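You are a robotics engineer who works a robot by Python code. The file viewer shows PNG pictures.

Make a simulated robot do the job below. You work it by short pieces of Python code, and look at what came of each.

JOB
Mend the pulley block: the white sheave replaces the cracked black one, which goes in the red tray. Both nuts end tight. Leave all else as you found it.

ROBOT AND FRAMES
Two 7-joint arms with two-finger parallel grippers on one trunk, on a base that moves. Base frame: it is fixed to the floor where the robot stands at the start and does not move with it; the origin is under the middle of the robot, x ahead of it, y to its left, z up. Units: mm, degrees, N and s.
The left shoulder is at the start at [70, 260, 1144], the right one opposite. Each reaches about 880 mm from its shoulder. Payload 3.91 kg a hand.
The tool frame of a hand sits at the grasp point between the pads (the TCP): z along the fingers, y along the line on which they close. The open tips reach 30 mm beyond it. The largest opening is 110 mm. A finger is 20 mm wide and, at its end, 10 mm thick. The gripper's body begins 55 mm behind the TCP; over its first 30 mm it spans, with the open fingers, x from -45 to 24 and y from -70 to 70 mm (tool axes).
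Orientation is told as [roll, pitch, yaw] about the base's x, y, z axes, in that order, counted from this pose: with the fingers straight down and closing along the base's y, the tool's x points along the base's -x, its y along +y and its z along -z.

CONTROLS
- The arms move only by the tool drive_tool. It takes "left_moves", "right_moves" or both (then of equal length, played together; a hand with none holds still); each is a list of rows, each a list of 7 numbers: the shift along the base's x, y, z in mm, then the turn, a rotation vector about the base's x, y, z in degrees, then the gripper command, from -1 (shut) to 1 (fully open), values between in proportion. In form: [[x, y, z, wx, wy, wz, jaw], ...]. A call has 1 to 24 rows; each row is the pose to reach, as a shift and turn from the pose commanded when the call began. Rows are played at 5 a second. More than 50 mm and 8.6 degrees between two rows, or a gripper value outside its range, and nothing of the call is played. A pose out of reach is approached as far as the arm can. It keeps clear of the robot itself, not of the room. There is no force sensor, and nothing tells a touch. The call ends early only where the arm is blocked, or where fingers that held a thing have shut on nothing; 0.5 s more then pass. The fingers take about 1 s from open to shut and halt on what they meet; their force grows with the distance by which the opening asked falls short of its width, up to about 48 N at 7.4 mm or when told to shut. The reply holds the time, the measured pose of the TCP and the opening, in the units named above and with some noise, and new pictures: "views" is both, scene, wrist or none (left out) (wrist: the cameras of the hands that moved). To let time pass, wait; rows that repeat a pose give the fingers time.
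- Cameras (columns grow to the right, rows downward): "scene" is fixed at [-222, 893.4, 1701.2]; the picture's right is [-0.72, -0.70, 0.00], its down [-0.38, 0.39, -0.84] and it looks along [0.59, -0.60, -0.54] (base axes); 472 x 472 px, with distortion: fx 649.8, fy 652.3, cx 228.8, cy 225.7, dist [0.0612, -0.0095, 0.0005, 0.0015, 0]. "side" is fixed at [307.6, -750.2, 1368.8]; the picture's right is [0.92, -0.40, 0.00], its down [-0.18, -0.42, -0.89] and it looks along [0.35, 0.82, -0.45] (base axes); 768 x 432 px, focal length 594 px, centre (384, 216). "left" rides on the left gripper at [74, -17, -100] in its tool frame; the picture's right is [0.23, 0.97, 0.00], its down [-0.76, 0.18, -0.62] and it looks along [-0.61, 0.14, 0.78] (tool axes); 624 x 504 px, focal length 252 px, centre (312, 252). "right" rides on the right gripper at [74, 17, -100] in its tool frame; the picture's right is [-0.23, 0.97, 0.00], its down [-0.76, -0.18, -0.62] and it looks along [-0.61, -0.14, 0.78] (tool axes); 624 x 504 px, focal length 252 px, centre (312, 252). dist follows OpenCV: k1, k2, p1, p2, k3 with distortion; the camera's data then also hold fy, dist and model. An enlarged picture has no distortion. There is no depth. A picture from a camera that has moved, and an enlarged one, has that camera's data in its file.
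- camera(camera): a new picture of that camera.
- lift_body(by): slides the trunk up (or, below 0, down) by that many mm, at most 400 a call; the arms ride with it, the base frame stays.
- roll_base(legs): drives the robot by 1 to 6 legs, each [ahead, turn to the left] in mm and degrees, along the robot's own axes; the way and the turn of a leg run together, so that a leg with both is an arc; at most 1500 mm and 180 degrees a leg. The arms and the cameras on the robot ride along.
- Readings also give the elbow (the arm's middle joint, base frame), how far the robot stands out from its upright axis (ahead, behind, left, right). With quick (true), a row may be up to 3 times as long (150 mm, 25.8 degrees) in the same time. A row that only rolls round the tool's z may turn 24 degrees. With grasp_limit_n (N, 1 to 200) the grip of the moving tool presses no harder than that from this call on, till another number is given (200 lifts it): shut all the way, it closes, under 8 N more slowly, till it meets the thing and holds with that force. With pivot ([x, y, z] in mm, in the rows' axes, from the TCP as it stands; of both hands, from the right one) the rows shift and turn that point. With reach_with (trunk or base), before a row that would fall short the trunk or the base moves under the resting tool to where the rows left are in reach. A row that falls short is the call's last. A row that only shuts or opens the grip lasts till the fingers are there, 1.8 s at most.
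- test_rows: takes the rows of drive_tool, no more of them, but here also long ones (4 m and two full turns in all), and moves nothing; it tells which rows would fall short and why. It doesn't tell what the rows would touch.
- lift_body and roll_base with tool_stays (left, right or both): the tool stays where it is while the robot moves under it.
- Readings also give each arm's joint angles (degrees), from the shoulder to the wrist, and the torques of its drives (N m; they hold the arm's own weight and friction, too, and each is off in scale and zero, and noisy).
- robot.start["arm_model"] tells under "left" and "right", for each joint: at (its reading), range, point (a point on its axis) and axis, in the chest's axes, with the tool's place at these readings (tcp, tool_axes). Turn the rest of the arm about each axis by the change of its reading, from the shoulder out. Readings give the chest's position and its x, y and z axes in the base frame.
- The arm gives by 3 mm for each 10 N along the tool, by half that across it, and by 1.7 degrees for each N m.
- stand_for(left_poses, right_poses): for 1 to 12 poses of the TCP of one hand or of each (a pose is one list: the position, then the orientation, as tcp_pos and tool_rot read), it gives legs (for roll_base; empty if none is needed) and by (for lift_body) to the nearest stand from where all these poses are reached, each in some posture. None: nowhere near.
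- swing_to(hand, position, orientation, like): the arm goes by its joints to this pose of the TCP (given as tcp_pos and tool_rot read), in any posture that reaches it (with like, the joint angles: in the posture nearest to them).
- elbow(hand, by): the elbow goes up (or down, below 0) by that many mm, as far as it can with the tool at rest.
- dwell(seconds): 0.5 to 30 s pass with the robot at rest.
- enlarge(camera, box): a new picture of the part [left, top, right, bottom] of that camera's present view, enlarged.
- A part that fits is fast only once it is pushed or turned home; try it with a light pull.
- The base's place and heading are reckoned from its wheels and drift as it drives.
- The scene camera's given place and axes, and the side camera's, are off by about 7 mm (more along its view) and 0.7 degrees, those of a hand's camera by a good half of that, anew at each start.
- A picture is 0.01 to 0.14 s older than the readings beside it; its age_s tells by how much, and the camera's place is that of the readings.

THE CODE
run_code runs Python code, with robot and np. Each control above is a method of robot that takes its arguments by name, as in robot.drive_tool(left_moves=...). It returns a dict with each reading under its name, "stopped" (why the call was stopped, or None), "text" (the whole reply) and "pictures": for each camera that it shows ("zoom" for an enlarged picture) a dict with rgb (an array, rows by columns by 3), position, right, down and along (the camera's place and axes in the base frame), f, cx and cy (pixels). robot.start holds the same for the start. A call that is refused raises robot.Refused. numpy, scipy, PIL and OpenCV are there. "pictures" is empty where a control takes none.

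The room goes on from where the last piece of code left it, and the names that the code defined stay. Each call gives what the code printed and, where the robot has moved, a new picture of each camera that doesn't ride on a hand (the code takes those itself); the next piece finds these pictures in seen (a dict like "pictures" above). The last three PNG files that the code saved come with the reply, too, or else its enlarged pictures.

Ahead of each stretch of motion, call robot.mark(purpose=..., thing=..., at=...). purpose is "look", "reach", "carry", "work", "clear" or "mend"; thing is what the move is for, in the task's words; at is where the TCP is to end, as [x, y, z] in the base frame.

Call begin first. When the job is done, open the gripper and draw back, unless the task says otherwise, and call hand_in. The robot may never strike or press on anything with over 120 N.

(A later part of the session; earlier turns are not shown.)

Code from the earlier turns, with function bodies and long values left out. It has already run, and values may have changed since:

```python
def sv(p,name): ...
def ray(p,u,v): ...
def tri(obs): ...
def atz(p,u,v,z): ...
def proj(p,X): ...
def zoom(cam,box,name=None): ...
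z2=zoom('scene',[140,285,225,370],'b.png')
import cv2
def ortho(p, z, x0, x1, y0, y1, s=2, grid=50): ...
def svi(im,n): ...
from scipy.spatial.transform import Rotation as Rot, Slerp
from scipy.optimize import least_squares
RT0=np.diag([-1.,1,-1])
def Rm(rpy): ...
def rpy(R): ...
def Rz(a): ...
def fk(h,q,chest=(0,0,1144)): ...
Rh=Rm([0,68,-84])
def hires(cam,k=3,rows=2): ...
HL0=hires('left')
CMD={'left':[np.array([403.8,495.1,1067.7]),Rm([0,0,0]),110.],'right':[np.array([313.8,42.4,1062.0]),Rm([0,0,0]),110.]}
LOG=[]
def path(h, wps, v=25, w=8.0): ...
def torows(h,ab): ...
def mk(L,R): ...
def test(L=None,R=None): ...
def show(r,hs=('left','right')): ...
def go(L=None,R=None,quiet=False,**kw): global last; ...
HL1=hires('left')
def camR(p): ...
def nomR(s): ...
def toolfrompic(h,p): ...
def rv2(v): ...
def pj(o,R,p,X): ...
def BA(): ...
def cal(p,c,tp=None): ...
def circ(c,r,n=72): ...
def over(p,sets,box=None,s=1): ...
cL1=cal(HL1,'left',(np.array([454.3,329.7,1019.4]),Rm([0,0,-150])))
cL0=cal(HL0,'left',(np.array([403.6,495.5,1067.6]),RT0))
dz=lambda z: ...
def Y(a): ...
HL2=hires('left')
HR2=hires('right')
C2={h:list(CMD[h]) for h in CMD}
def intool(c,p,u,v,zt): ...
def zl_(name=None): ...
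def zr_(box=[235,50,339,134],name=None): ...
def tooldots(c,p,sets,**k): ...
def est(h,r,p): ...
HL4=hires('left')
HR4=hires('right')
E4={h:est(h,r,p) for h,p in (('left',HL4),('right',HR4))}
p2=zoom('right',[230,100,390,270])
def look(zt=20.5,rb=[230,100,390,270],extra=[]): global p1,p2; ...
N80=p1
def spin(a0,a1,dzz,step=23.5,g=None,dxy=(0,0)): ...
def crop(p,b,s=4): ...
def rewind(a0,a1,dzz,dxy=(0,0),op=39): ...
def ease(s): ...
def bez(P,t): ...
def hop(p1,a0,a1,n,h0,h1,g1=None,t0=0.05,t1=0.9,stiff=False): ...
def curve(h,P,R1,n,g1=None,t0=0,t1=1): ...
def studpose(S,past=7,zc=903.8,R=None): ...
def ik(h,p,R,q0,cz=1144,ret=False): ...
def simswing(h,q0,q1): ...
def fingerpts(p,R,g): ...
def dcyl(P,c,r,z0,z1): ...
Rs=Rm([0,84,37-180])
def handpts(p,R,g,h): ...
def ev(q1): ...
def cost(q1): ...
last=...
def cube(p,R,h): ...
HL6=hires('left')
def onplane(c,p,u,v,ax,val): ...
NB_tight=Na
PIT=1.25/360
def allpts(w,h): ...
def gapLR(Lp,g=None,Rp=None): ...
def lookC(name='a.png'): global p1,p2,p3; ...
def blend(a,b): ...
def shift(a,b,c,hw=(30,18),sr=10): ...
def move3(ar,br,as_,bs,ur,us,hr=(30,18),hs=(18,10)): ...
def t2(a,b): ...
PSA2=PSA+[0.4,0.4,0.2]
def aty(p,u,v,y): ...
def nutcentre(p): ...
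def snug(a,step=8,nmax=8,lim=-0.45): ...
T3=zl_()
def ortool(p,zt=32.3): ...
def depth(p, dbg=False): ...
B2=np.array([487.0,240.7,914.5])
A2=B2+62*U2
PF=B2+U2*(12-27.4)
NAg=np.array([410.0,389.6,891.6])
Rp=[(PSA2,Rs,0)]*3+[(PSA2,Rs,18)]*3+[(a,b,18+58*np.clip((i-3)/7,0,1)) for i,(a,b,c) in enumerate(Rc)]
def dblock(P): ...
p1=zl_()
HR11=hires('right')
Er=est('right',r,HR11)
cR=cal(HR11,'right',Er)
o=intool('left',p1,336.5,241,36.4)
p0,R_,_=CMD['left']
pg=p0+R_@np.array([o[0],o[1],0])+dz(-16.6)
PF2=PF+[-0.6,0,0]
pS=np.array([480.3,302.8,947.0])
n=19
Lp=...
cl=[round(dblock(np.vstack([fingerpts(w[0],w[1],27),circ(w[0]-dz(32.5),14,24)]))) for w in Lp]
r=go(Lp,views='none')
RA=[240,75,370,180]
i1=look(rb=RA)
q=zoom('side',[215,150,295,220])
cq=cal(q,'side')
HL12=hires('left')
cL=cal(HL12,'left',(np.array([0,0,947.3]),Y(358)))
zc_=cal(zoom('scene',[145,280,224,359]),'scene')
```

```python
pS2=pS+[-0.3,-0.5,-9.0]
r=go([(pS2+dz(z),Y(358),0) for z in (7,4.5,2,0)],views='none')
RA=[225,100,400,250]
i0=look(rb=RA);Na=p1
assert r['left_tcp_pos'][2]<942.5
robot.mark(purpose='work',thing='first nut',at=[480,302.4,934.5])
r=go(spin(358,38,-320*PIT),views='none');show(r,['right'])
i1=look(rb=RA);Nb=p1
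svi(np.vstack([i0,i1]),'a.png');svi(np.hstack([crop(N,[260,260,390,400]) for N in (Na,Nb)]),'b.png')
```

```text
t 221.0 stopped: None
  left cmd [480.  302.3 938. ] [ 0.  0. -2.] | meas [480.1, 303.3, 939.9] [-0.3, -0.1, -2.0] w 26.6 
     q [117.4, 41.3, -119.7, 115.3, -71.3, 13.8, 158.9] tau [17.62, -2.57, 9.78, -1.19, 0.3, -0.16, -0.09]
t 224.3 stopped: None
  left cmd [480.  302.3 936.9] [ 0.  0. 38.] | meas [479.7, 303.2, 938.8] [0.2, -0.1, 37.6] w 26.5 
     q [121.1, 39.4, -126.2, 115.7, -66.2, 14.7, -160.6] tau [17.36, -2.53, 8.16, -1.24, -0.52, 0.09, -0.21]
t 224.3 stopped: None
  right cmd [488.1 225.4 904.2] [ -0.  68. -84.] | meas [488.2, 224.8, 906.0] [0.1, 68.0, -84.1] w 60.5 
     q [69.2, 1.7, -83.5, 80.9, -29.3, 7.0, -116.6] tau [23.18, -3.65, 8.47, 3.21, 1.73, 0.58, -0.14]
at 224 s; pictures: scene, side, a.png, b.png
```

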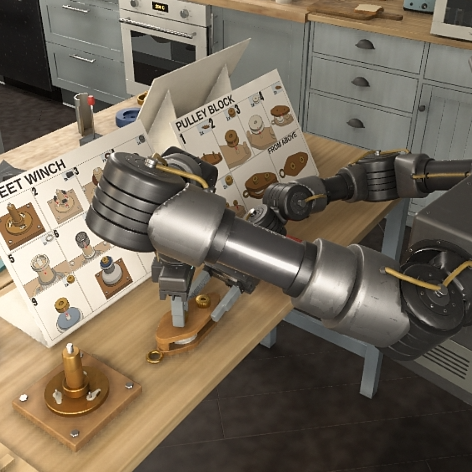

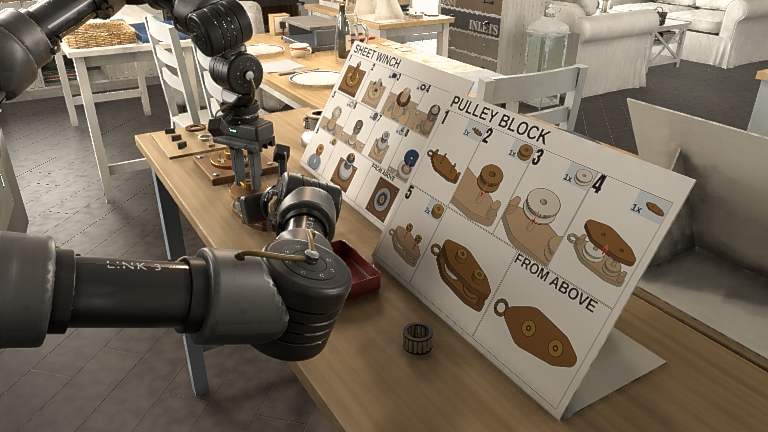

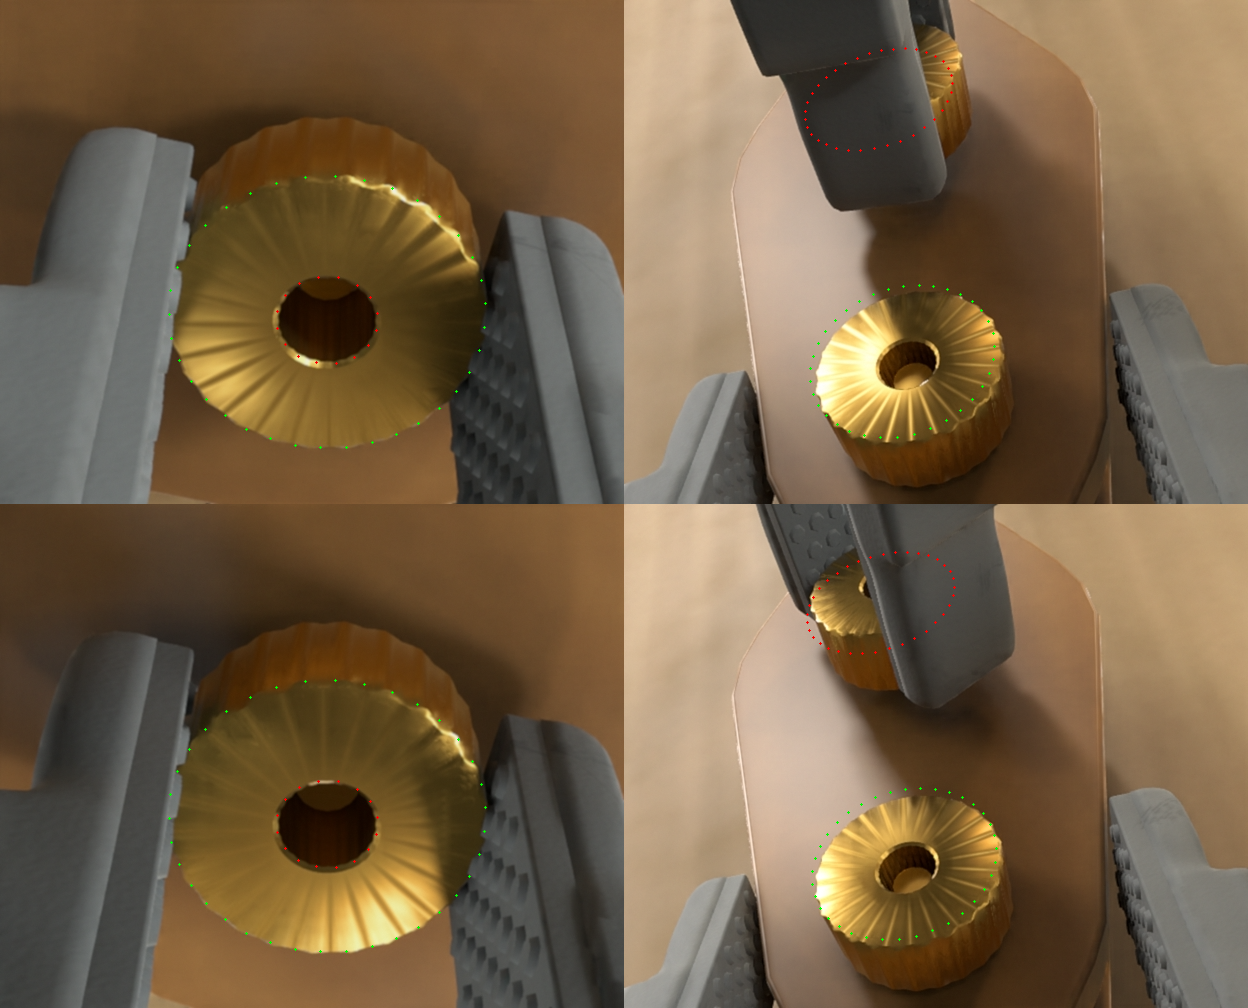

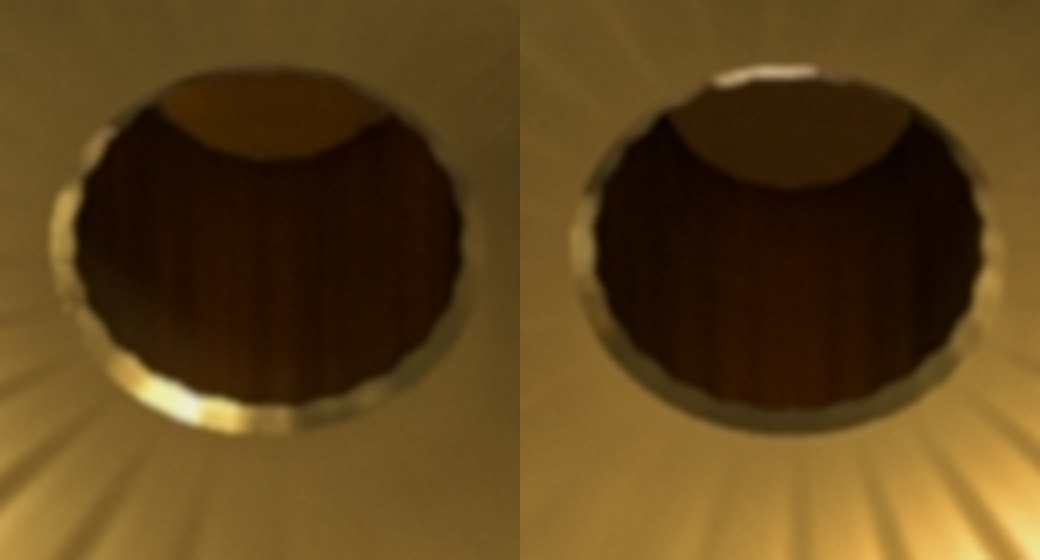

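```python
ims=[]
for k in range(3):
    r=go(rewind(38,358,1.0 if k==0 else 0,op=37),views='none',quiet=True)
    assert 24<r['left_grip_width']<29
    r=go(spin(358,38,-320*PIT),views='none')
    p=zl_();ims.append(crop(p,[260,260,390,400],4))
    assert abs(r['left_joint torques'][6]+0.15)<0.2
print(depth(p))
svi(look(rb=RA),'a.png');svi(np.hstack(ims[1:]+[crop(NB_tight,[260,260,390,400],4)]),'b.png')
```

```text
t 232.4 stopped: None
  left cmd [480.  302.3 936.8] [ 0.  0. 38.] | meas [479.8, 302.1, 937.2] [0.0, -0.1, 38.0] w 26.5 
     q [121.3, 39.0, -127.2, 115.8, -65.2, 14.5, -159.9] tau [17.77, -3.62, 9.84, -1.34, 0.26, 0.55, -0.19]
t 240.3 stopped: None
  left cmd [480.  302.3 935.7] [ 0.  0. 38.] | meas [478.6, 301.8, 935.6] [0.1, -0.3, 37.8] w 27.0 
     q [122.0, 38.4, -128.7, 115.9, -64.0, 14.4, -159.8] tau [18.1, -3.73, 9.3, -0.83, 0.09, 0.74, -0.15]
t 247.9 stopped: None
  left cmd [480.  302.3 934.6] [ 0.  0. 38.] | meas [479.9, 301.4, 935.5] [-0.2, -0.1, 38.2] w 26.9 
     q [120.7, 39.3, -126.6, 115.9, -65.6, 14.0, -159.9] tau [18.84, -3.53, 9.76, -0.24, 0.36, 0.46, -0.15]
(np.float64(4.028), 0.001, array([-0.39,  0.  ]))
at 248 s; pictures: scene, side, a.png, b.png
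```

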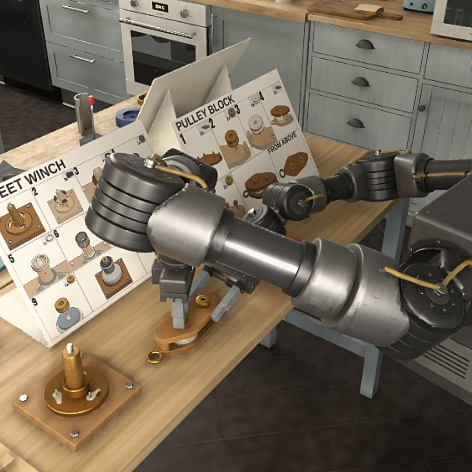

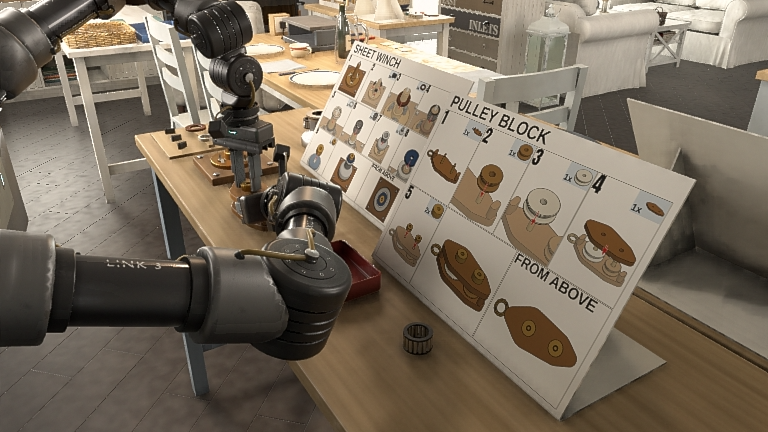

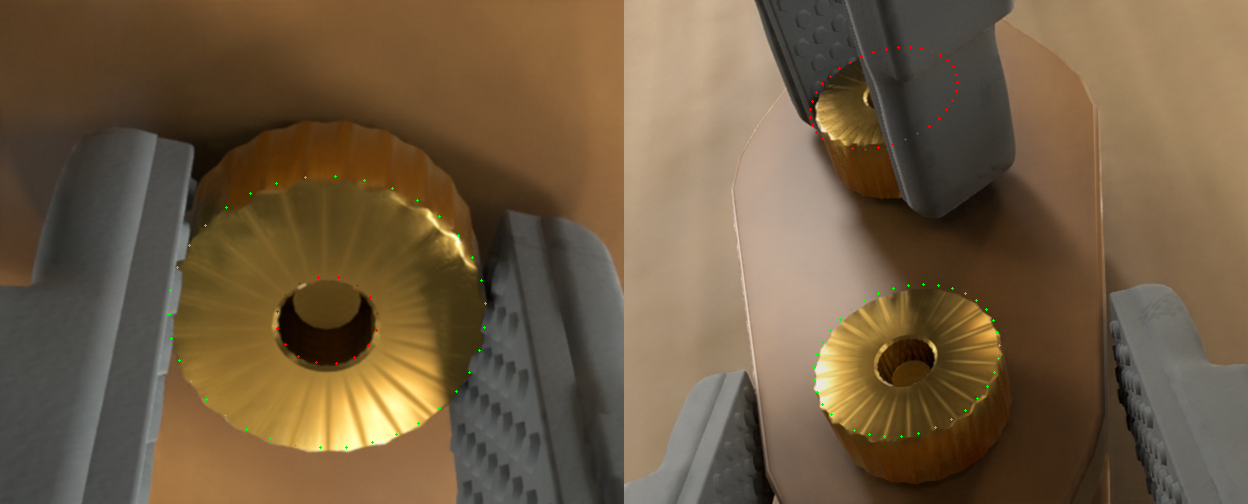

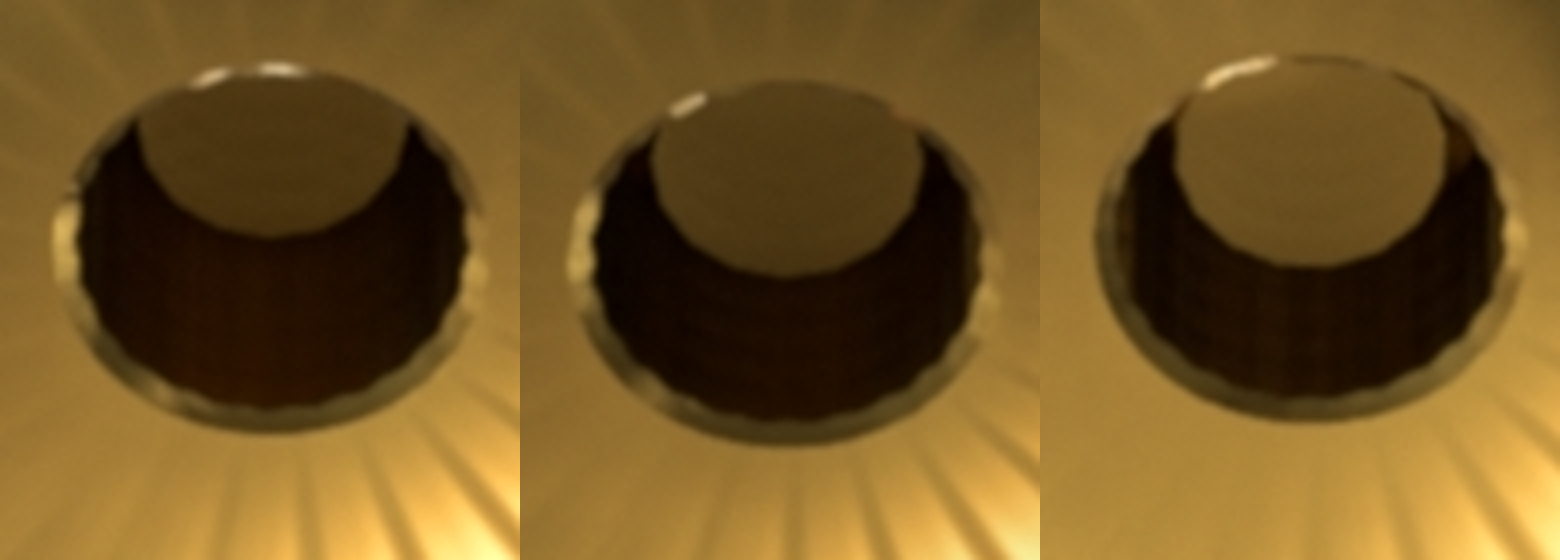

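```python
r=go(rewind(38,266,0,op=37),views='none',grasp_limit_n=200)
assert 24<r['left_grip_width']<29
print(nutcentre(zl_()))
Lp=spin(266,112,-0.55);Lp+=[(Lp[-1][0],Y(a),0) for a in (101,94,89)]
r=go(Lp,views='none');a=89
for k in range(4):
    p=zl_();print('yaw',a,r['left_tool_rot'],'tau7',r['left_joint torques'][6],'w',r['left_grip_width'],nutcentre(p),depth(p),r['right_tcp_pos'],r['right_grip_width'])
    if r['left_joint torques'][6]<-0.48 or k==3: break
    r=go([(CMD['left'][0],Y(a-3.5),0),(CMD['left'][0],Y(a-7),0)],views='none',quiet=True);a-=7
aA=a;TA=p
svi(look(rb=RA),'a.png')
```

```text
t 251.2 stopped: None
  left cmd [480.  302.3 934.6] [  0.   0. -94.] | meas [478.9, 302.0, 934.0] [0.1, 0.0, -93.9] w 26.2 
     q [114.6, 41.9, -116.2, 115.3, -74.0, 12.3, 67.0] tau [19.31, -2.93, 10.23, -1.01, -0.12, 0.13, -0.13]
[ 2.51 -0.    0.   -5.91 24.  ]
t 254.4 stopped: None
  left cmd [480.  302.3 934. ] [ 0.  0. 89.] | meas [480.1, 301.9, 933.9] [0.1, 0.1, 88.9] w 26.2 
     q [120.2, 39.2, -126.2, 115.6, -65.9, 14.1, -109.1] tau [19.33, -3.43, 10.42, -2.34, -0.22, 0.18, -0.12]
yaw 89 [0.1, 0.1, 88.9] tau7 -0.12 w 26.2 [ 8.37 -0.    0.   -5.9  24.  ] (np.float64(3.438), -0.012, array([0.29, 0.12])) [487.4, 223.8, 906.5] 71.6
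yaw 82 [0.0, 0.0, 82.3] tau7 -0.27 w 26.2 [ 6.94 -0.    0.   -5.6  24.  ] (np.float64(3.379), -0.019, array([0.3 , 0.11])) [488.6, 226.1, 904.9] 60.4
yaw 75 [0.0, 0.0, 75.4] tau7 -0.23 w 26.2 [ 6.16 -0.2   0.   -6.16 24.  ] (np.float64(3.349), -0.014, array([0.3 , 0.11])) [488.5, 226.0, 904.9] 60.4
yaw 68 [0.1, 0.0, 68.5] tau7 -0.3 w 26.2 [ 5.96 -0.2   0.2  -6.05 24.  ] (np.float64(3.329), 0.007, array([0.29, 0.09])) [488.4, 226.1, 904.9] 60.4
at 257 s; pictures: scene, side, a.png
```

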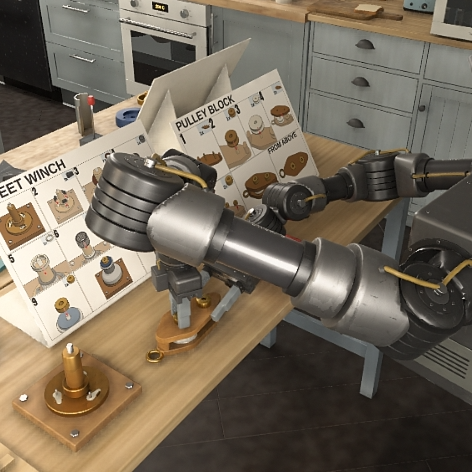

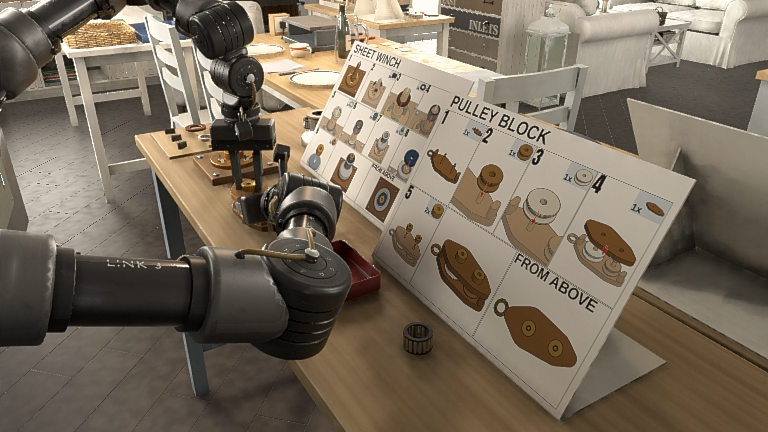

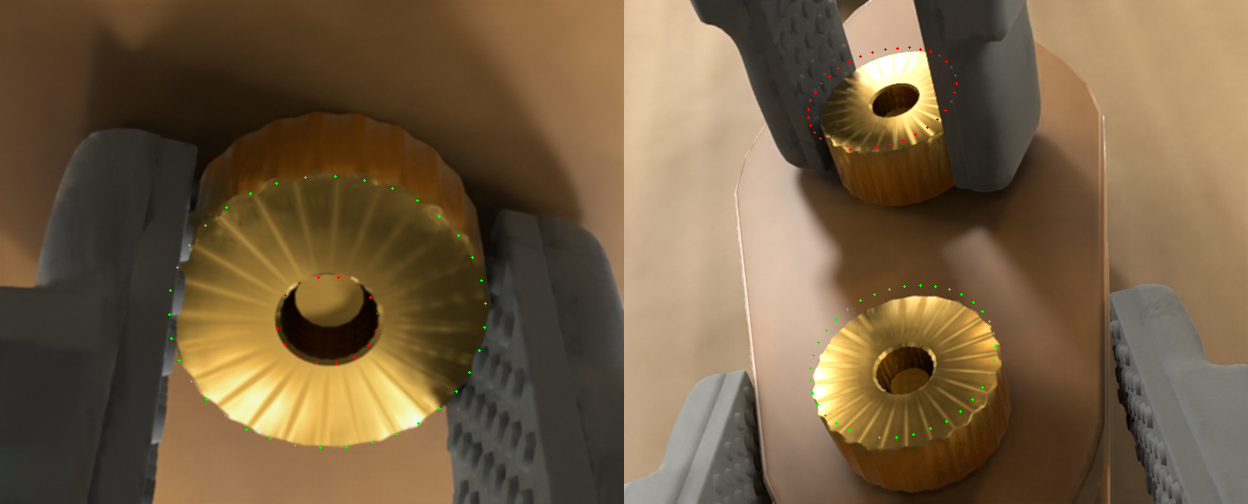

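```python
a=aA
for k in range(4):
    r=go([(CMD['left'][0],Y(a-3.5),0),(CMD['left'][0],Y(a-7),0)],views='none',quiet=True);a-=7
    p=zl_();print('yaw',a,r['left_tool_rot'],r['left_tcp_pos'],'tau',r['left_joint torques'],'w',r['left_grip_width'],nutcentre(p),depth(p),r['right_tcp_pos'],r['right_grip_width'])
    if r['left_joint torques'][6]<-0.5: break
aA=a;TA=p
svi(look(rb=RA),'a.png')
```

```text
yaw 61 [-0.1, -0.1, 61.5] [481.3, 303.0, 932.9] tau [19.73, -3.53, 9.94, -0.8, 0.19, 0.67, -0.32] w 26.2 [ 6.88 -0.4   0.2  -6.45 24.  ] (np.float64(3.294), -0.0, array([0.3, 0.1])) [488.3, 226.1, 904.9] 60.4
yaw 54 [0.0, 0.0, 54.7] [481.2, 303.1, 932.9] tau [19.92, -3.43, 9.63, -0.29, -0.36, 0.75, -0.31] w 26.2 [ 6.77 -0.4   0.4  -6.58 24.  ] (np.float64(3.272), -0.006, array([0.3, 0.1])) [488.2, 226.0, 904.9] 60.5
yaw 47 [-0.2, -0.2, 47.3] [481.6, 302.9, 932.9] tau [19.92, -3.66, 10.03, -0.8, 0.06, 0.66, -0.31] w 26.2 [ 4.73 -0.4   0.4  -6.22 24.  ] (np.float64(3.247), 0.006, array([0.3, 0.1])) [488.2, 226.1, 904.9] 60.5
yaw 40 [-0.1, 0.0, 40.4] [481.7, 302.3, 933.5] tau [19.16, -2.88, 9.81, -0.44, -0.23, 0.91, -0.29] w 26.2 [ 4.13  0.2   0.2  -5.35 24.  ] (np.float64(3.237), -0.01, array([0.3 , 0.11])) [487.8, 225.8, 903.7] 60.4
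at 260 s; pictures: scene, side, a.png
```

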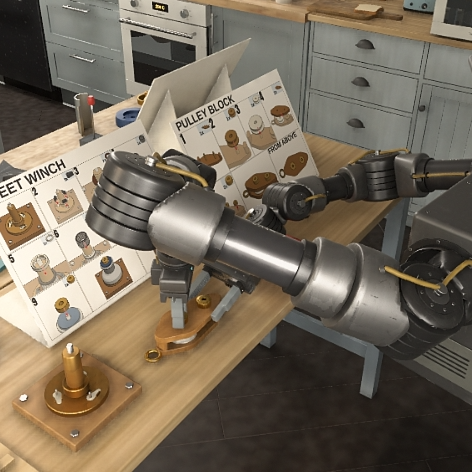

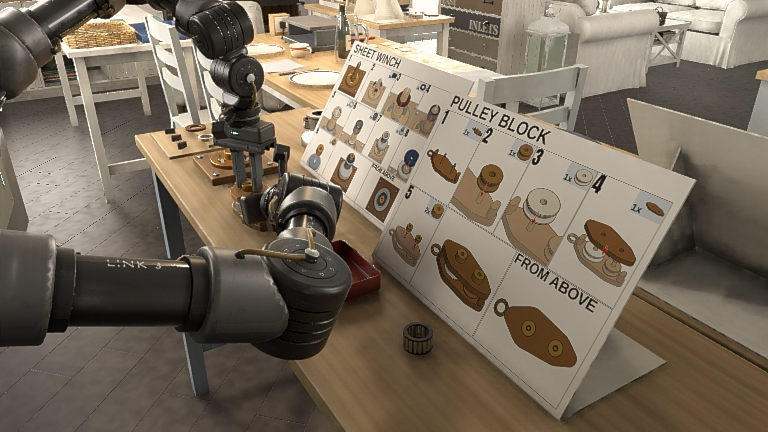

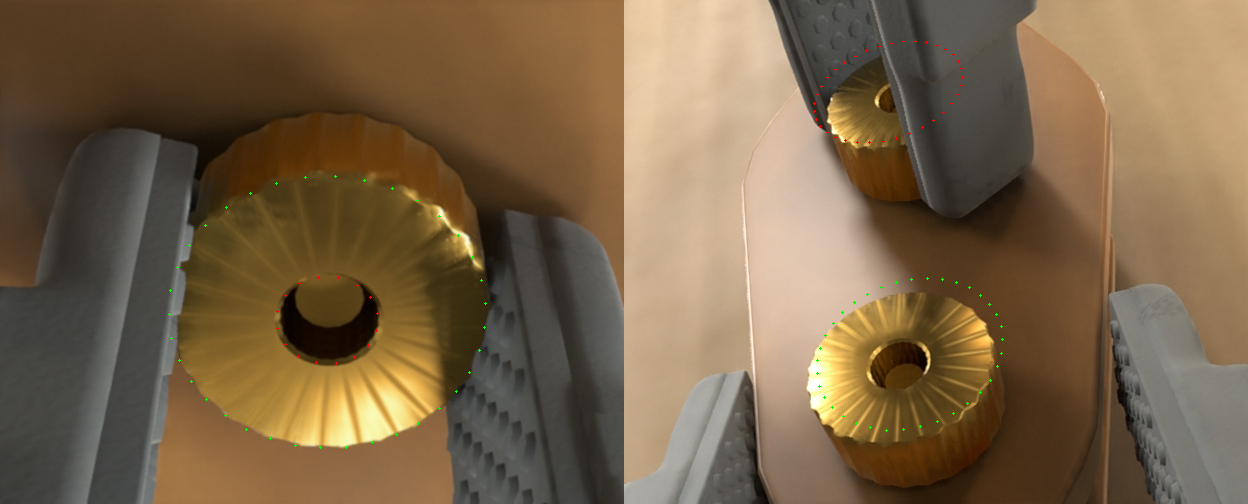

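```python
def depth2(p,pc,uv,ztop=914.5,up=1):
    g=cv2.GaussianBlur(p['rgb'][...,1].astype(np.float32),(0,0),0.5);c=atz(pc,*uv,ztop)[:2];out=[]
    o=pc['position'];e=(o[:2]-c);e/=np.linalg.norm(e);a0=np.arctan2(-e[1],-e[0])
    for z,r0,sg in ((ztop,4.3,1),(ztop-3.5,3.0,-1)):
        cc=c.copy() if not out else out[0].copy()
        for it in range(4):
            a=a0+np.radians(np.arange(-67.5,67.5,1.5));rr=r0+np.linspace(-.9,.9,73)
            X=np.stack([cc[0]+rr[None]*np.cos(a)[:,None],cc[1]+rr[None]*np.sin(a)[:,None],np.full((len(a),73),z)],-1);uv_=proj(pc,X).astype(np.float32)-.5
            s=cv2.remap(g,uv_[...,0],uv_[...,1],cv2.INTER_CUBIC)[:,::sg];r_=rr[::sg];re=[]
            for row in s:
                d=np.gradient(row);lo_=row[:20].min();i0=int(np.argmax(row>lo_+14));i=i0+int(np.argmax(d[i0:i0+12]));w=np.clip(d[max(i-8,0):i+9],0,None)**2;re.append((w*r_[max(i-8,0):i+9]).sum()/max(w.sum(),1e-6))
            re=np.array(re);f=least_squares(lambda x:x[0]*np.cos(a)+x[1]*np.sin(a)-(re-r0),[0,0],loss='soft_l1',f_scale=.1);cc=cc+f.x
        out.append(cc)
    d=out[1]-out[0];k=np.linalg.norm(o[:2]-out[0])/(o[2]-ztop+3.5)
    return round(float(3.5+(d@e)/k),3),round(float(e[0]*d[1]-e[1]*d[0]),3),round(float(k),2)
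c2_=cal(HL2,'left',(np.array([477.2,303.9,953.6]),Rm([.19,.22,40.2])))
print('A untouched',depth2(HL2,c2_,(919,615)))
print('B untouched',depth2(HL6,cal(HL6,'left',(np.array([484.3,241.3,955.4]),Y(30))),(925,612)))
print('A after slide',depth2(HL4,cal(HL4,'left',E4['left']),(968,761.5)))
f_=lambda p,uv:depth2(p,cal(p,'left',(np.array([0,0,935.]),RT0)),uv)
print('B orig',f_(NB_tight,(328,320)),'B now',f_(T3,(328,317)),'A now',f_(TA,(330,319)),'A +25',f_(N80,(325,334)))
print('B in HL12',depth2(HL12,cal(HL12,'left',(np.array([0,0,947.3]),Y(358))),(589,597)))
q=zoom('side',[215,150,295,220]);zc2=zoom('scene',[140,285,225,370]);zr=zoom('right',[250,95,354,179])
svi(np.hstack([z2['rgb'],zc2['rgb']]),'a.png');svi(np.hstack([zr['rgb'][:432],q['rgb']]),'b.png');show(last)
```

```text
A untouched (3.034, 0.02, 0.52)
B untouched (3.358, -0.067, 0.52)
A after slide (3.282, 0.056, 0.8)
B orig (3.409, -0.014, 0.6) B now (3.416, 0.016, 0.6) A now (3.273, 0.008, 0.6) A +25 (3.692, 0.018, 0.62)
B in HL12 (3.162, 0.01, 0.69)
t 260.0 stopped: None
  left cmd [480.  302.3 934. ] [ 0.  0. 40.] | meas [481.7, 302.3, 933.5] [-0.1, 0.0, 40.4] w 26.2 
     q [121.0, 39.0, -127.5, 115.5, -64.8, 14.1, -157.8] tau [19.16, -2.88, 9.81, -0.44, -0.23, 0.91, -0.29]
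  right cmd [488.1 225.4 904.2] [ -0.  68. -84.] | meas [487.8, 225.8, 903.7] [0.4, 68.2, -83.1] w 60.4 
     q [69.2, 1.7, -83.7, 80.6, -29.3, 7.6, -117.1] tau [23.78, -2.83, 9.34, 1.52, 2.29, -0.27, -0.03]
at 260 s; pictures: a.png, b.png
```

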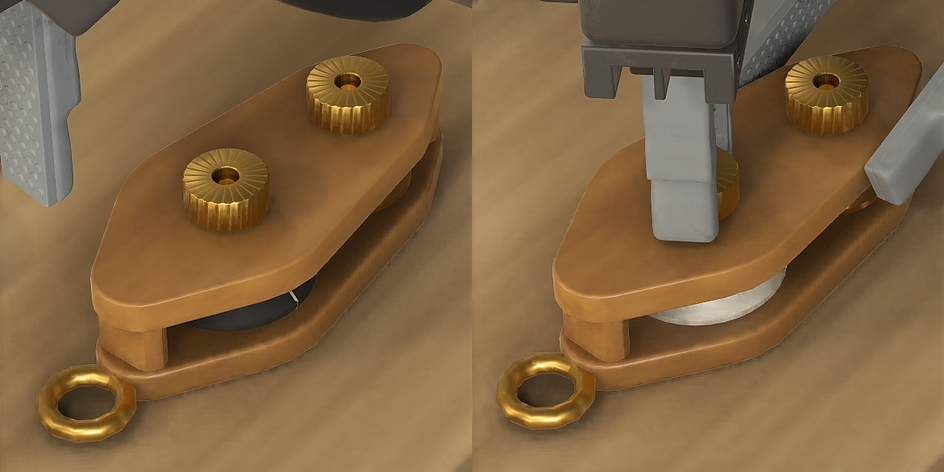

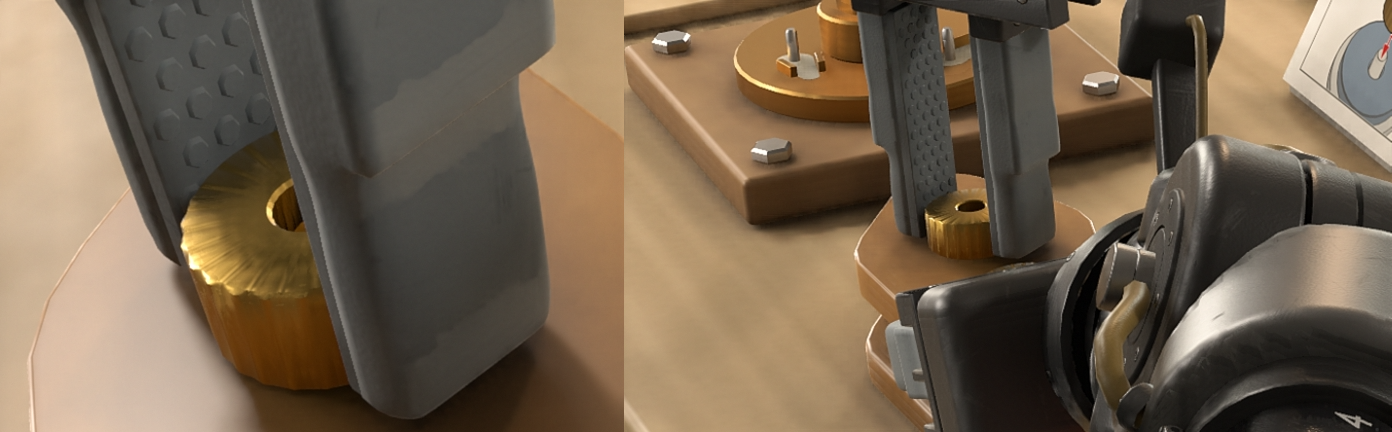

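```python
def cc(p,uv,h,s): return crop(p,[int(uv[0]-h),int(uv[1]-h),int(uv[0]+h),int(uv[1]+h)],s)
svi(np.hstack([cc(HL2,(919,615),32,8),cc(HL6,(925,612),32,8)]),'a.png')
svi(np.hstack([cc(z2,(226,175),20,10),cc(z2,(347,81),20,10),cc(zc2,(354,81),20,10)]),'b.png')
cz=cal(z2,'scene');cz2=cal(zc2,'scene')
print('scene A0',depth2(z2,cz,(226,175.5)),'B0',depth2(z2,cz,(347.5,81)),'B now',depth2(zc2,cz2,(354,81)))
print('HL1 A',depth2(HL1,cL1,(1066,494)),'B',depth2(HL1,cL1,(1220,620)))
print('HL0 A',depth2(HL0,cL0,(325,534)),'B',depth2(HL0,cL0,(129,513)))
print('HR2 B',depth2(HR2,cal(HR2,'right',C2['right']),(878,482)),'HR4 B',depth2(HR4,cal(HR4,'right',E4['right']),(877,386)),'HR11 B',depth2(HR11,cal(HR11,'right',(PF,Rh)),(912,620)))
# knurl phase of both nuts against the block, before and after the slide
def phase(p,pc,uv,axis):
    from scipy.ndimage import gaussian_filter1d
    g=cv2.cvtColor(p['rgb'],cv2.COLOR_RGB2GRAY).astype(np.float32);c=atz(pc,*uv,914.5);a=np.linspace(0,2*np.pi,720,endpoint=False)+np.radians(axis);rr=np.linspace(7.5,12.5,11)
    X=np.stack([c[0]+rr[:,None]*np.cos(a),c[1]+rr[:,None]*np.sin(a),np.full((11,720),914.5)],-1);u=proj(pc,X).astype(np.float32)-.5
    s=np.log(cv2.remap(g,u[...,0],u[...,1],cv2.INTER_LINEAR)+5).mean(0);s=np.abs(s-gaussian_filter1d(s,8,mode='wrap'));F=np.fft.rfft(s);return round(abs(F[24]),1),round(np.degrees(np.angle(F[24]))/24,1)
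c4_=cal(HL4,'left',E4['left'])
print('phase before A,B',phase(HL2,c2_,(919,615),96),phase(HL2,c2_,(649,361),96),'after',phase(HL4,c4_,(968,761.5),86.1),phase(HL4,c4_,(755,499),86.1),'B before undoing',phase(HL6,cal(HL6,'left',(np.array([484.3,241.3,955.4]),Y(30))),(925,612),96.3))
```

```text
scene A0 (3.591, 0.044, 1.16) B0 (3.518, 0.065, 1.22) B now (3.522, 0.046, 1.22)
HL1 A (2.135, -0.028, 0.39) B (2.691, 0.051, 0.68)
HL0 A (3.25, 0.091, 0.91) B (3.327, -0.029, 1.13)
HR2 B (3.454, -0.053, 1.17) HR4 B (3.784, -0.382, 1.46) HR11 B (3.352, -0.013, 0.84)
phase before A,B (np.float32(4.3), np.float32(-6.7)) (np.float32(5.4), np.float32(6.9)) after (np.float32(3.5), np.float32(-4.6)) (np.float32(4.8), np.float32(-7.0)) B before undoing (np.float32(4.2), np.float32(-6.3))
at 260 s; pictures: a.png, b.png
```

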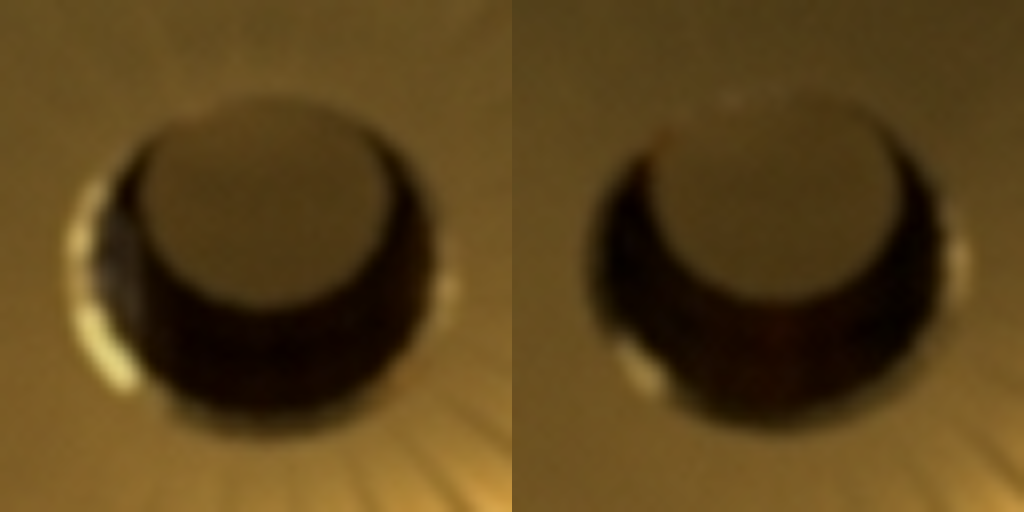

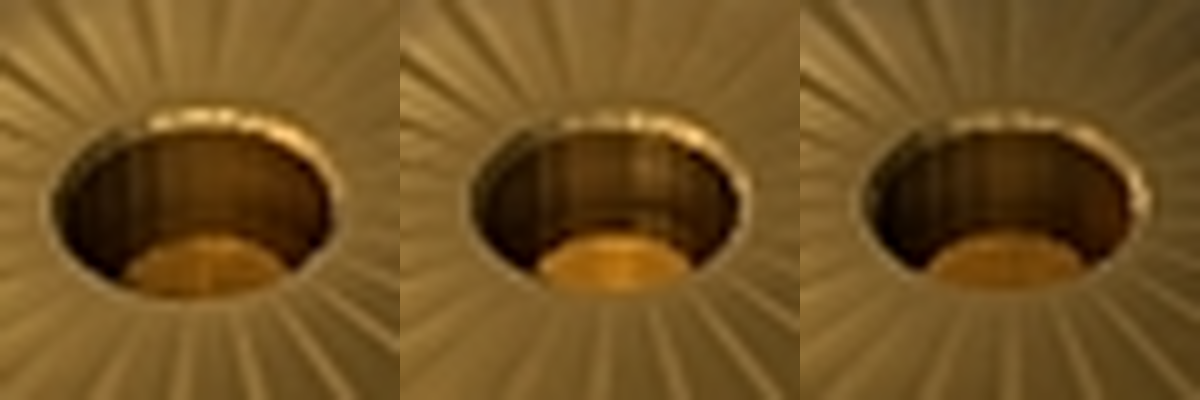

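```python
def jac(h,q,pt):
    p0_,R0_,_=fk(h,q);x0=p0_+R0_@pt;J=[]
    for i in range(7):
        q2=np.array(q,float);q2[i]+=0.1;p,R,_=fk(h,q2);J.append(np.r_[(p+R@pt-x0)/1000,Rot.from_matrix(R@np.linalg.inv(R0_)).as_rotvec()]/np.radians(0.1))
    return np.array(J)
sg=np.array([.5,.45,.4,.4,.15,.12,.04])
def hist(t0,t1,tb):
    rows=[m for c,m in LOG if t0<=m['t']<=t1];base=[m for c,m in LOG if tb[0]<=m['t']<=tb[1]]
    for m in rows:
        s=f"t {m['t']} yaw {m['left_tool_rot'][2]} tau7 {m['left_joint torques'][6]}"
        for h in ('left','right'):
            b=np.mean([k[h+'_joint torques'] for k in base],0);J=jac(h,m[h+'_joint angles'],np.array([0,0,27.]))[:6,:3]
            F=np.linalg.lstsq(J/sg[:6,None],((np.array(m[h+'_joint torques'])-b)/sg)[:6],rcond=None)[0];s+=f' {h} F {F.round(1)}'
        print(s)
hist(201,209,(199,203));print();hist(251,261,(247,254.5))
```

```text
t 201.9 yaw 129.9 tau7 -0.17 left F [-0.2 -0.  -0.4] right F [-1.  -1.3  0.4]
t 202.7 yaw 121.8 tau7 -0.16 left F [ 0.2  0.2 -0.8] right F [ 0.2  0.3 -0.1]
t 203.5 yaw 113.8 tau7 -0.18 left F [ 0.5 -0.2 -0.6] right F [-0.5 -0.2  0. ]
t 204.4 yaw 105.9 tau7 -0.22 left F [ 2.2  1.6 -0.1] right F [-0.3 -0.1  0.2]
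t 205.2 yaw 98.2 tau7 -0.3 left F [ 2.4  1.7 -0.2] right F [-0.6  0.3 -0.1]
t 205.8 yaw 90.6 tau7 -0.36 left F [ 2.3  0.5 -0.1] right F [-1.6 -0.5  0.2]
t 206.6 yaw 82.3 tau7 -0.27 left F [ 2.8 -1.2 -1.3] right F [-1.6 -0.2 -0.1]
t 207.5 yaw 70.8 tau7 -0.59 left F [ 4.1 -1.1 -0.6] right F [-3.6  0.5 -0.2]
t 208.4 yaw 70.2 tau7 -0.11 left F [-0.1 -0.9 -0.5] right F [-2.2  0.3 -0.7]

t 251.2 yaw -93.9 tau7 -0.13 left F [0.2 0.6 0.3] right F [ 0.3  0.1 -0. ]
t 254.4 yaw 88.9 tau7 -0.12 left F [0.6 0.8 1.1] right F [-0.4  0.3 -0.3]
t 255.4 yaw 82.3 tau7 -0.27 left F [-0.1 -1.9 -1.5] right F [-0.7  0.7  0.1]
t 256.3 yaw 75.4 tau7 -0.23 left F [-1.9  0.7  2.3] right F [0.2 0.6 0.4]
t 257.1 yaw 68.5 tau7 -0.3 left F [-1.3 -1.2  1.6] right F [ 0.6 -0.1  0.5]
t 257.7 yaw 61.5 tau7 -0.32 left F [-1.6 -0.9  1.3] right F [ 1.1 -0.1  0.7]
t 258.4 yaw 54.7 tau7 -0.31 left F [-2.7  0.6  2.4] right F [1.6 0.4 0.4]
t 259.2 yaw 47.3 tau7 -0.31 left F [-1.7 -0.6  1.9] right F [1.5 0.3 0.2]
t 260.0 yaw 40.4 tau7 -0.29 left F [-3.1  0.1  1.5] right F [2.6 0.8 0.1]
at 260 s; pictures: none, as the robot has not moved
```

```python
Lp=[(CMD['left'][0],Y(a),0) for a in (37,33,29.5)];t=test(Lp);print(t);assert 'every' in t
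robot.mark(purpose='work',thing='first nut',at=list(map(float,CMD['left'][0])))
r=go(Lp,views='none');aA=29.5;show(r,['right'])
p=zl_();TA2=p;print(nutcentre(p),depth(p));hist(259,270,(247,254.5))
svi(look(rb=RA),'a.png')
```

```text
every row is in reach
t 260.9 stopped: None
  left cmd [480.  302.3 934. ] [ 0.   0.  29.5] | meas [481.2, 301.9, 933.6] [0.0, -0.4, 30.0] w 26.2 
     q [121.2, 38.9, -127.8, 115.8, -64.6, 13.8, -167.8] tau [19.27, -3.11, 9.62, -0.03, -0.14, 1.18, -0.35]
t 260.9 stopped: None
  right cmd [488.1 225.4 904.2] [ -0.  68. -84.] | meas [487.3, 225.7, 905.1] [0.4, 68.1, -83.1] w 60.5 
     q [69.2, 1.7, -83.7, 80.6, -29.3, 7.8, -117.1] tau [24.12, -2.47, 9.41, 1.03, 2.46, -0.52, -0.07]
[ 2.87 -0.    0.   -4.85 24.  ] (np.float64(3.215), -0.013, array([0.3 , 0.11]))
t 259.2 yaw 47.3 tau7 -0.31 left F [-1.7 -0.6  1.9] right F [1.5 0.3 0.2]
t 260.0 yaw 40.4 tau7 -0.29 left F [-3.1  0.1  1.5] right F [2.6 0.8 0.1]
t 260.9 yaw 30.0 tau7 -0.35 left F [-4.2 -0.5  1.8] right F [ 3.8  1.4 -0.1]
at 261 s; pictures: scene, side, a.png
```

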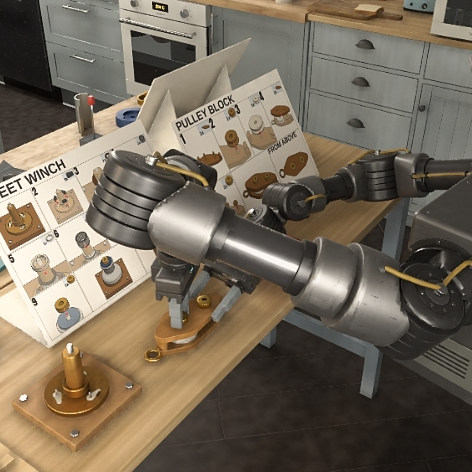

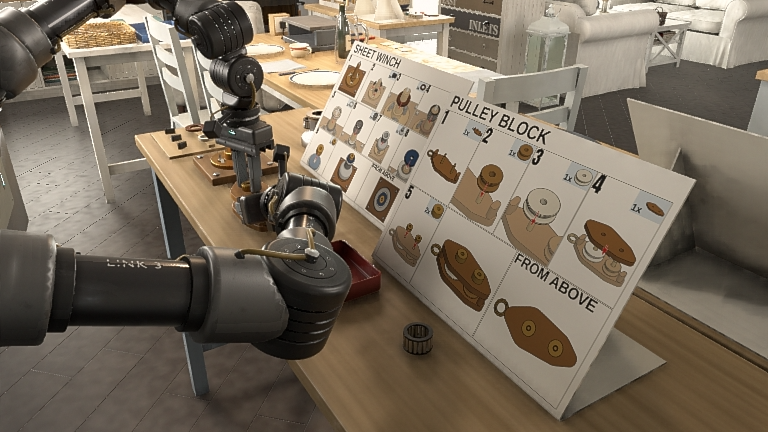

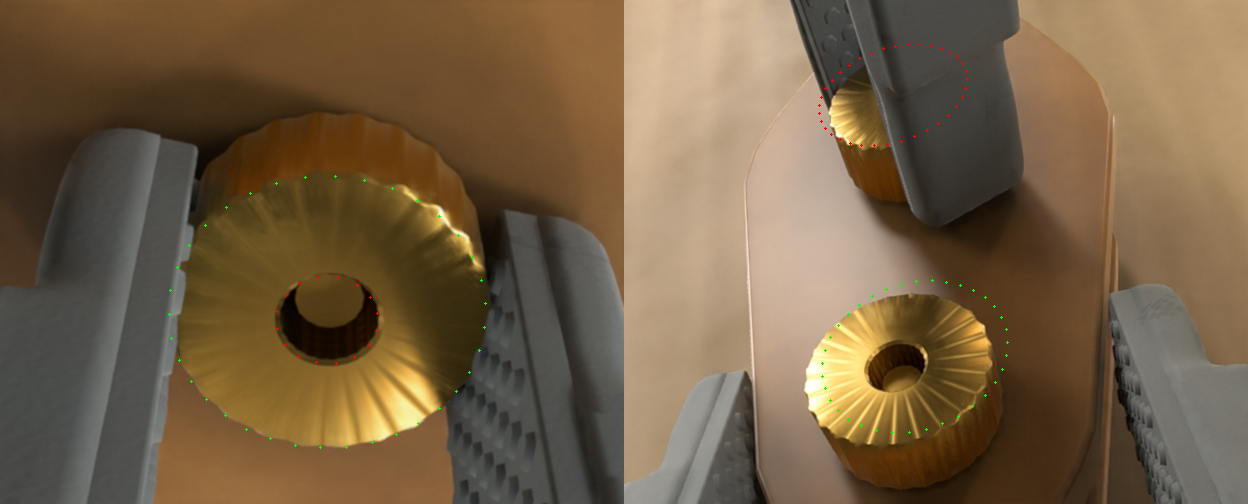

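```python
r=go(rewind(29.5,121,0,op=37),views='none');a=121
p=zl_();n0=nutcentre(p);print(n0,depth(p))
for k in range(6):
    r=go([(CMD['left'][0],Y(a-d),0) for d in (5,10,14)],views='none',quiet=True);a-=14
    p=zl_();nc=nutcentre(p);sl=(nc[3]-n0[3]+3)%15-3
    print('yaw',a,r['left_tool_rot'],r['left_tcp_pos'],'tau7',r['left_joint torques'][6],'w',r['left_grip_width'],nc,'slip',round(sl,1),depth(p),r['right_tcp_pos'],r['right_grip_width'])
    if r['left_joint torques'][6]<-0.53 or sl>5: break
aA=a;TA3=p;hist(260.5,290,(247,254.5))
svi(look(rb=RA),'a.png')
```

```text
t 263.0 stopped: None
  left cmd [480.  302.3 934. ] [  0.   0. 121.] | meas [479.2, 303.6, 935.3] [0.0, 0.0, 121.3] w 26.2 
     q [118.9, 40.3, -123.5, 115.5, -68.3, 13.6, -77.3] tau [18.73, -2.66, 9.99, -1.14, 0.24, 0.4, -0.25]
[ 9.95  0.6  -0.2  -5.42 24.  ] (np.float64(3.202), -0.008, array([ 1.04, -0.07]))
yaw 107 [-0.2, 0.0, 107.5] [480.8, 303.6, 934.4] tau7 -0.43 w 26.2 [10.56  0.6  -0.2  -5.64 24.  ] slip -0.2 (np.float64(3.135), 0.005, array([ 1.04, -0.08])) [487.4, 225.3, 905.9] 60.5
yaw 93 [-0.4, -0.1, 93.8] [481.4, 300.5, 934.9] tau7 -0.42 w 26.2 [10.08  0.6   0.   -5.02 24.  ] slip 0.4 (np.float64(3.066), -0.017, array([ 1.05, -0.07])) [485.6, 224.8, 905.9] 61.1
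yaw 79 [-0.4, 0.0, 79.5] [481.1, 302.7, 934.4] tau7 -0.54 w 26.2 [ 6.58  0.8  -0.2  -5.28 24.  ] slip 0.1 (np.float64(2.998), -0.002, array([ 1.05, -0.08])) [485.4, 224.7, 905.7] 60.9
t 260.9 yaw 30.0 tau7 -0.35 left F [-4.2 -0.5  1.8] right F [ 3.8  1.4 -0.1]
t 263.0 yaw 121.3 tau7 -0.25 left F [-0.3 -0.7 -1. ] right F [ 0.8 -0.3  0.5]
t 264.1 yaw 107.5 tau7 -0.43 left F [-1.4 -1.7 -3.9] right F [ 1.9  1.3 -0. ]
t 264.9 yaw 93.8 tau7 -0.42 left F [-4.7 -1.8 -0.6] right F [3.6 1.3 0.1]
t 265.9 yaw 79.5 tau7 -0.54 left F [-3.2  0.5 -1.7] right F [4.2 0.7 0.2]
at 266 s; pictures: scene, side, a.png
```

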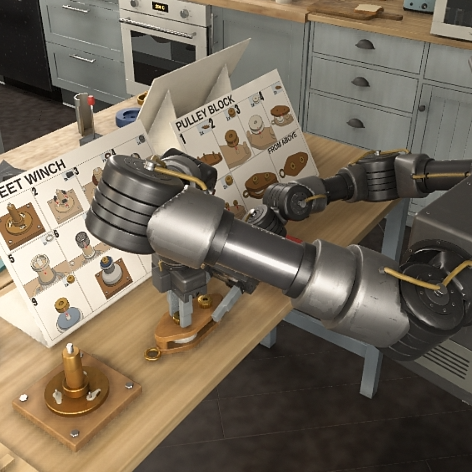

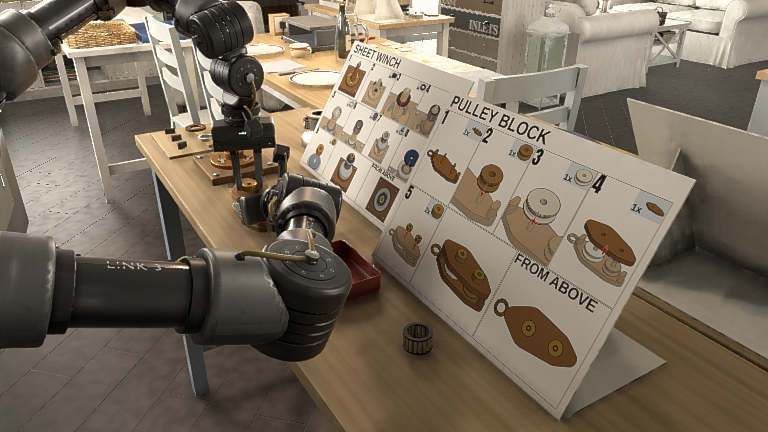

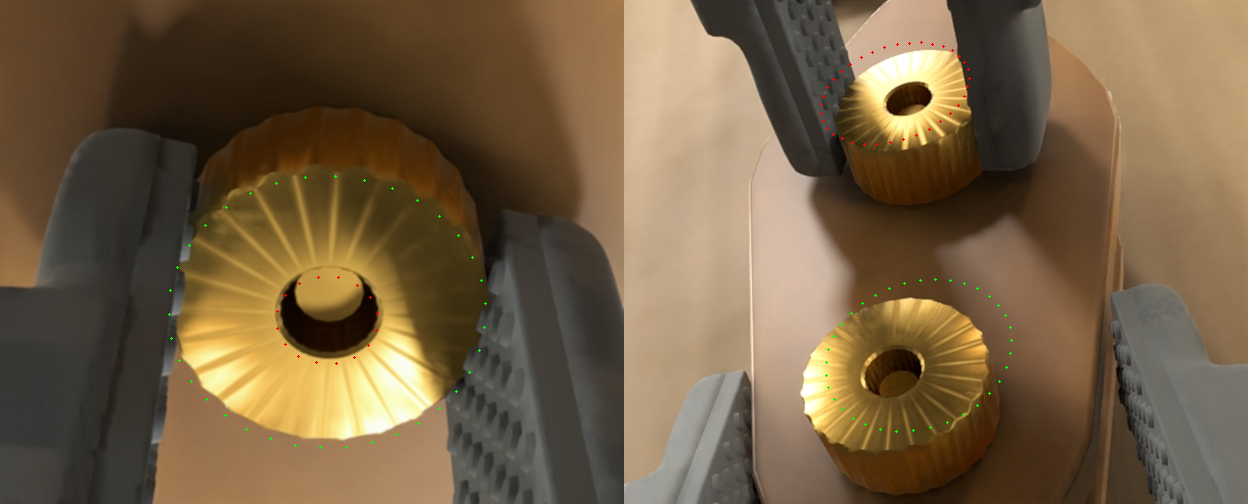

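```python
robot.mark(purpose='clear',thing='first nut',at=list(map(float,CMD['left'][0])))
r=go([(CMD['left'][0],Y(aA),38)],views='none');show(r,['right'])
p=zl_();print(depth(p))
HL13=hires('left');E=est('left',r,HL13);cL=cal(HL13,'left',E);print(E[0])
sv(HL13,'a.png');svi(ortho(cL,914.5,430,540,190,380,5,10),'b.png')
zc3=zoom('scene',[140,285,225,370]);zr=zoom('right',[248,168,352,252]);svi(np.hstack([z2['rgb'],zc3['rgb'],zr['rgb'][:472]]),'c.png')
```

```text
t 266.7 stopped: None
  left cmd [480.  302.3 934. ] [ 0.  0. 79.] | meas [479.6, 302.2, 933.9] [-0.3, -0.1, 79.0] w 38.1 
     q [120.4, 39.7, -125.8, 116.0, -66.3, 13.8, -119.1] tau [19.55, -2.82, 9.81, -1.92, -0.04, 0.09, -0.19]
t 266.7 stopped: None
  right cmd [488.1 225.4 904.2] [ -0.  68. -84.] | meas [488.3, 225.4, 905.0] [0.3, 68.1, -83.6] w 60.4 
     q [69.2, 1.8, -83.5, 80.8, -29.3, 7.3, -116.7] tau [22.95, -3.58, 8.74, 3.14, 2.1, 0.08, -0.08]
(np.float64(1.179), -2.835, array([ 2.79, -0.28]))
[479.44852903 302.15903777 934.23064495]
at 267 s; pictures: scene, side, a.png, b.png, c.png
```

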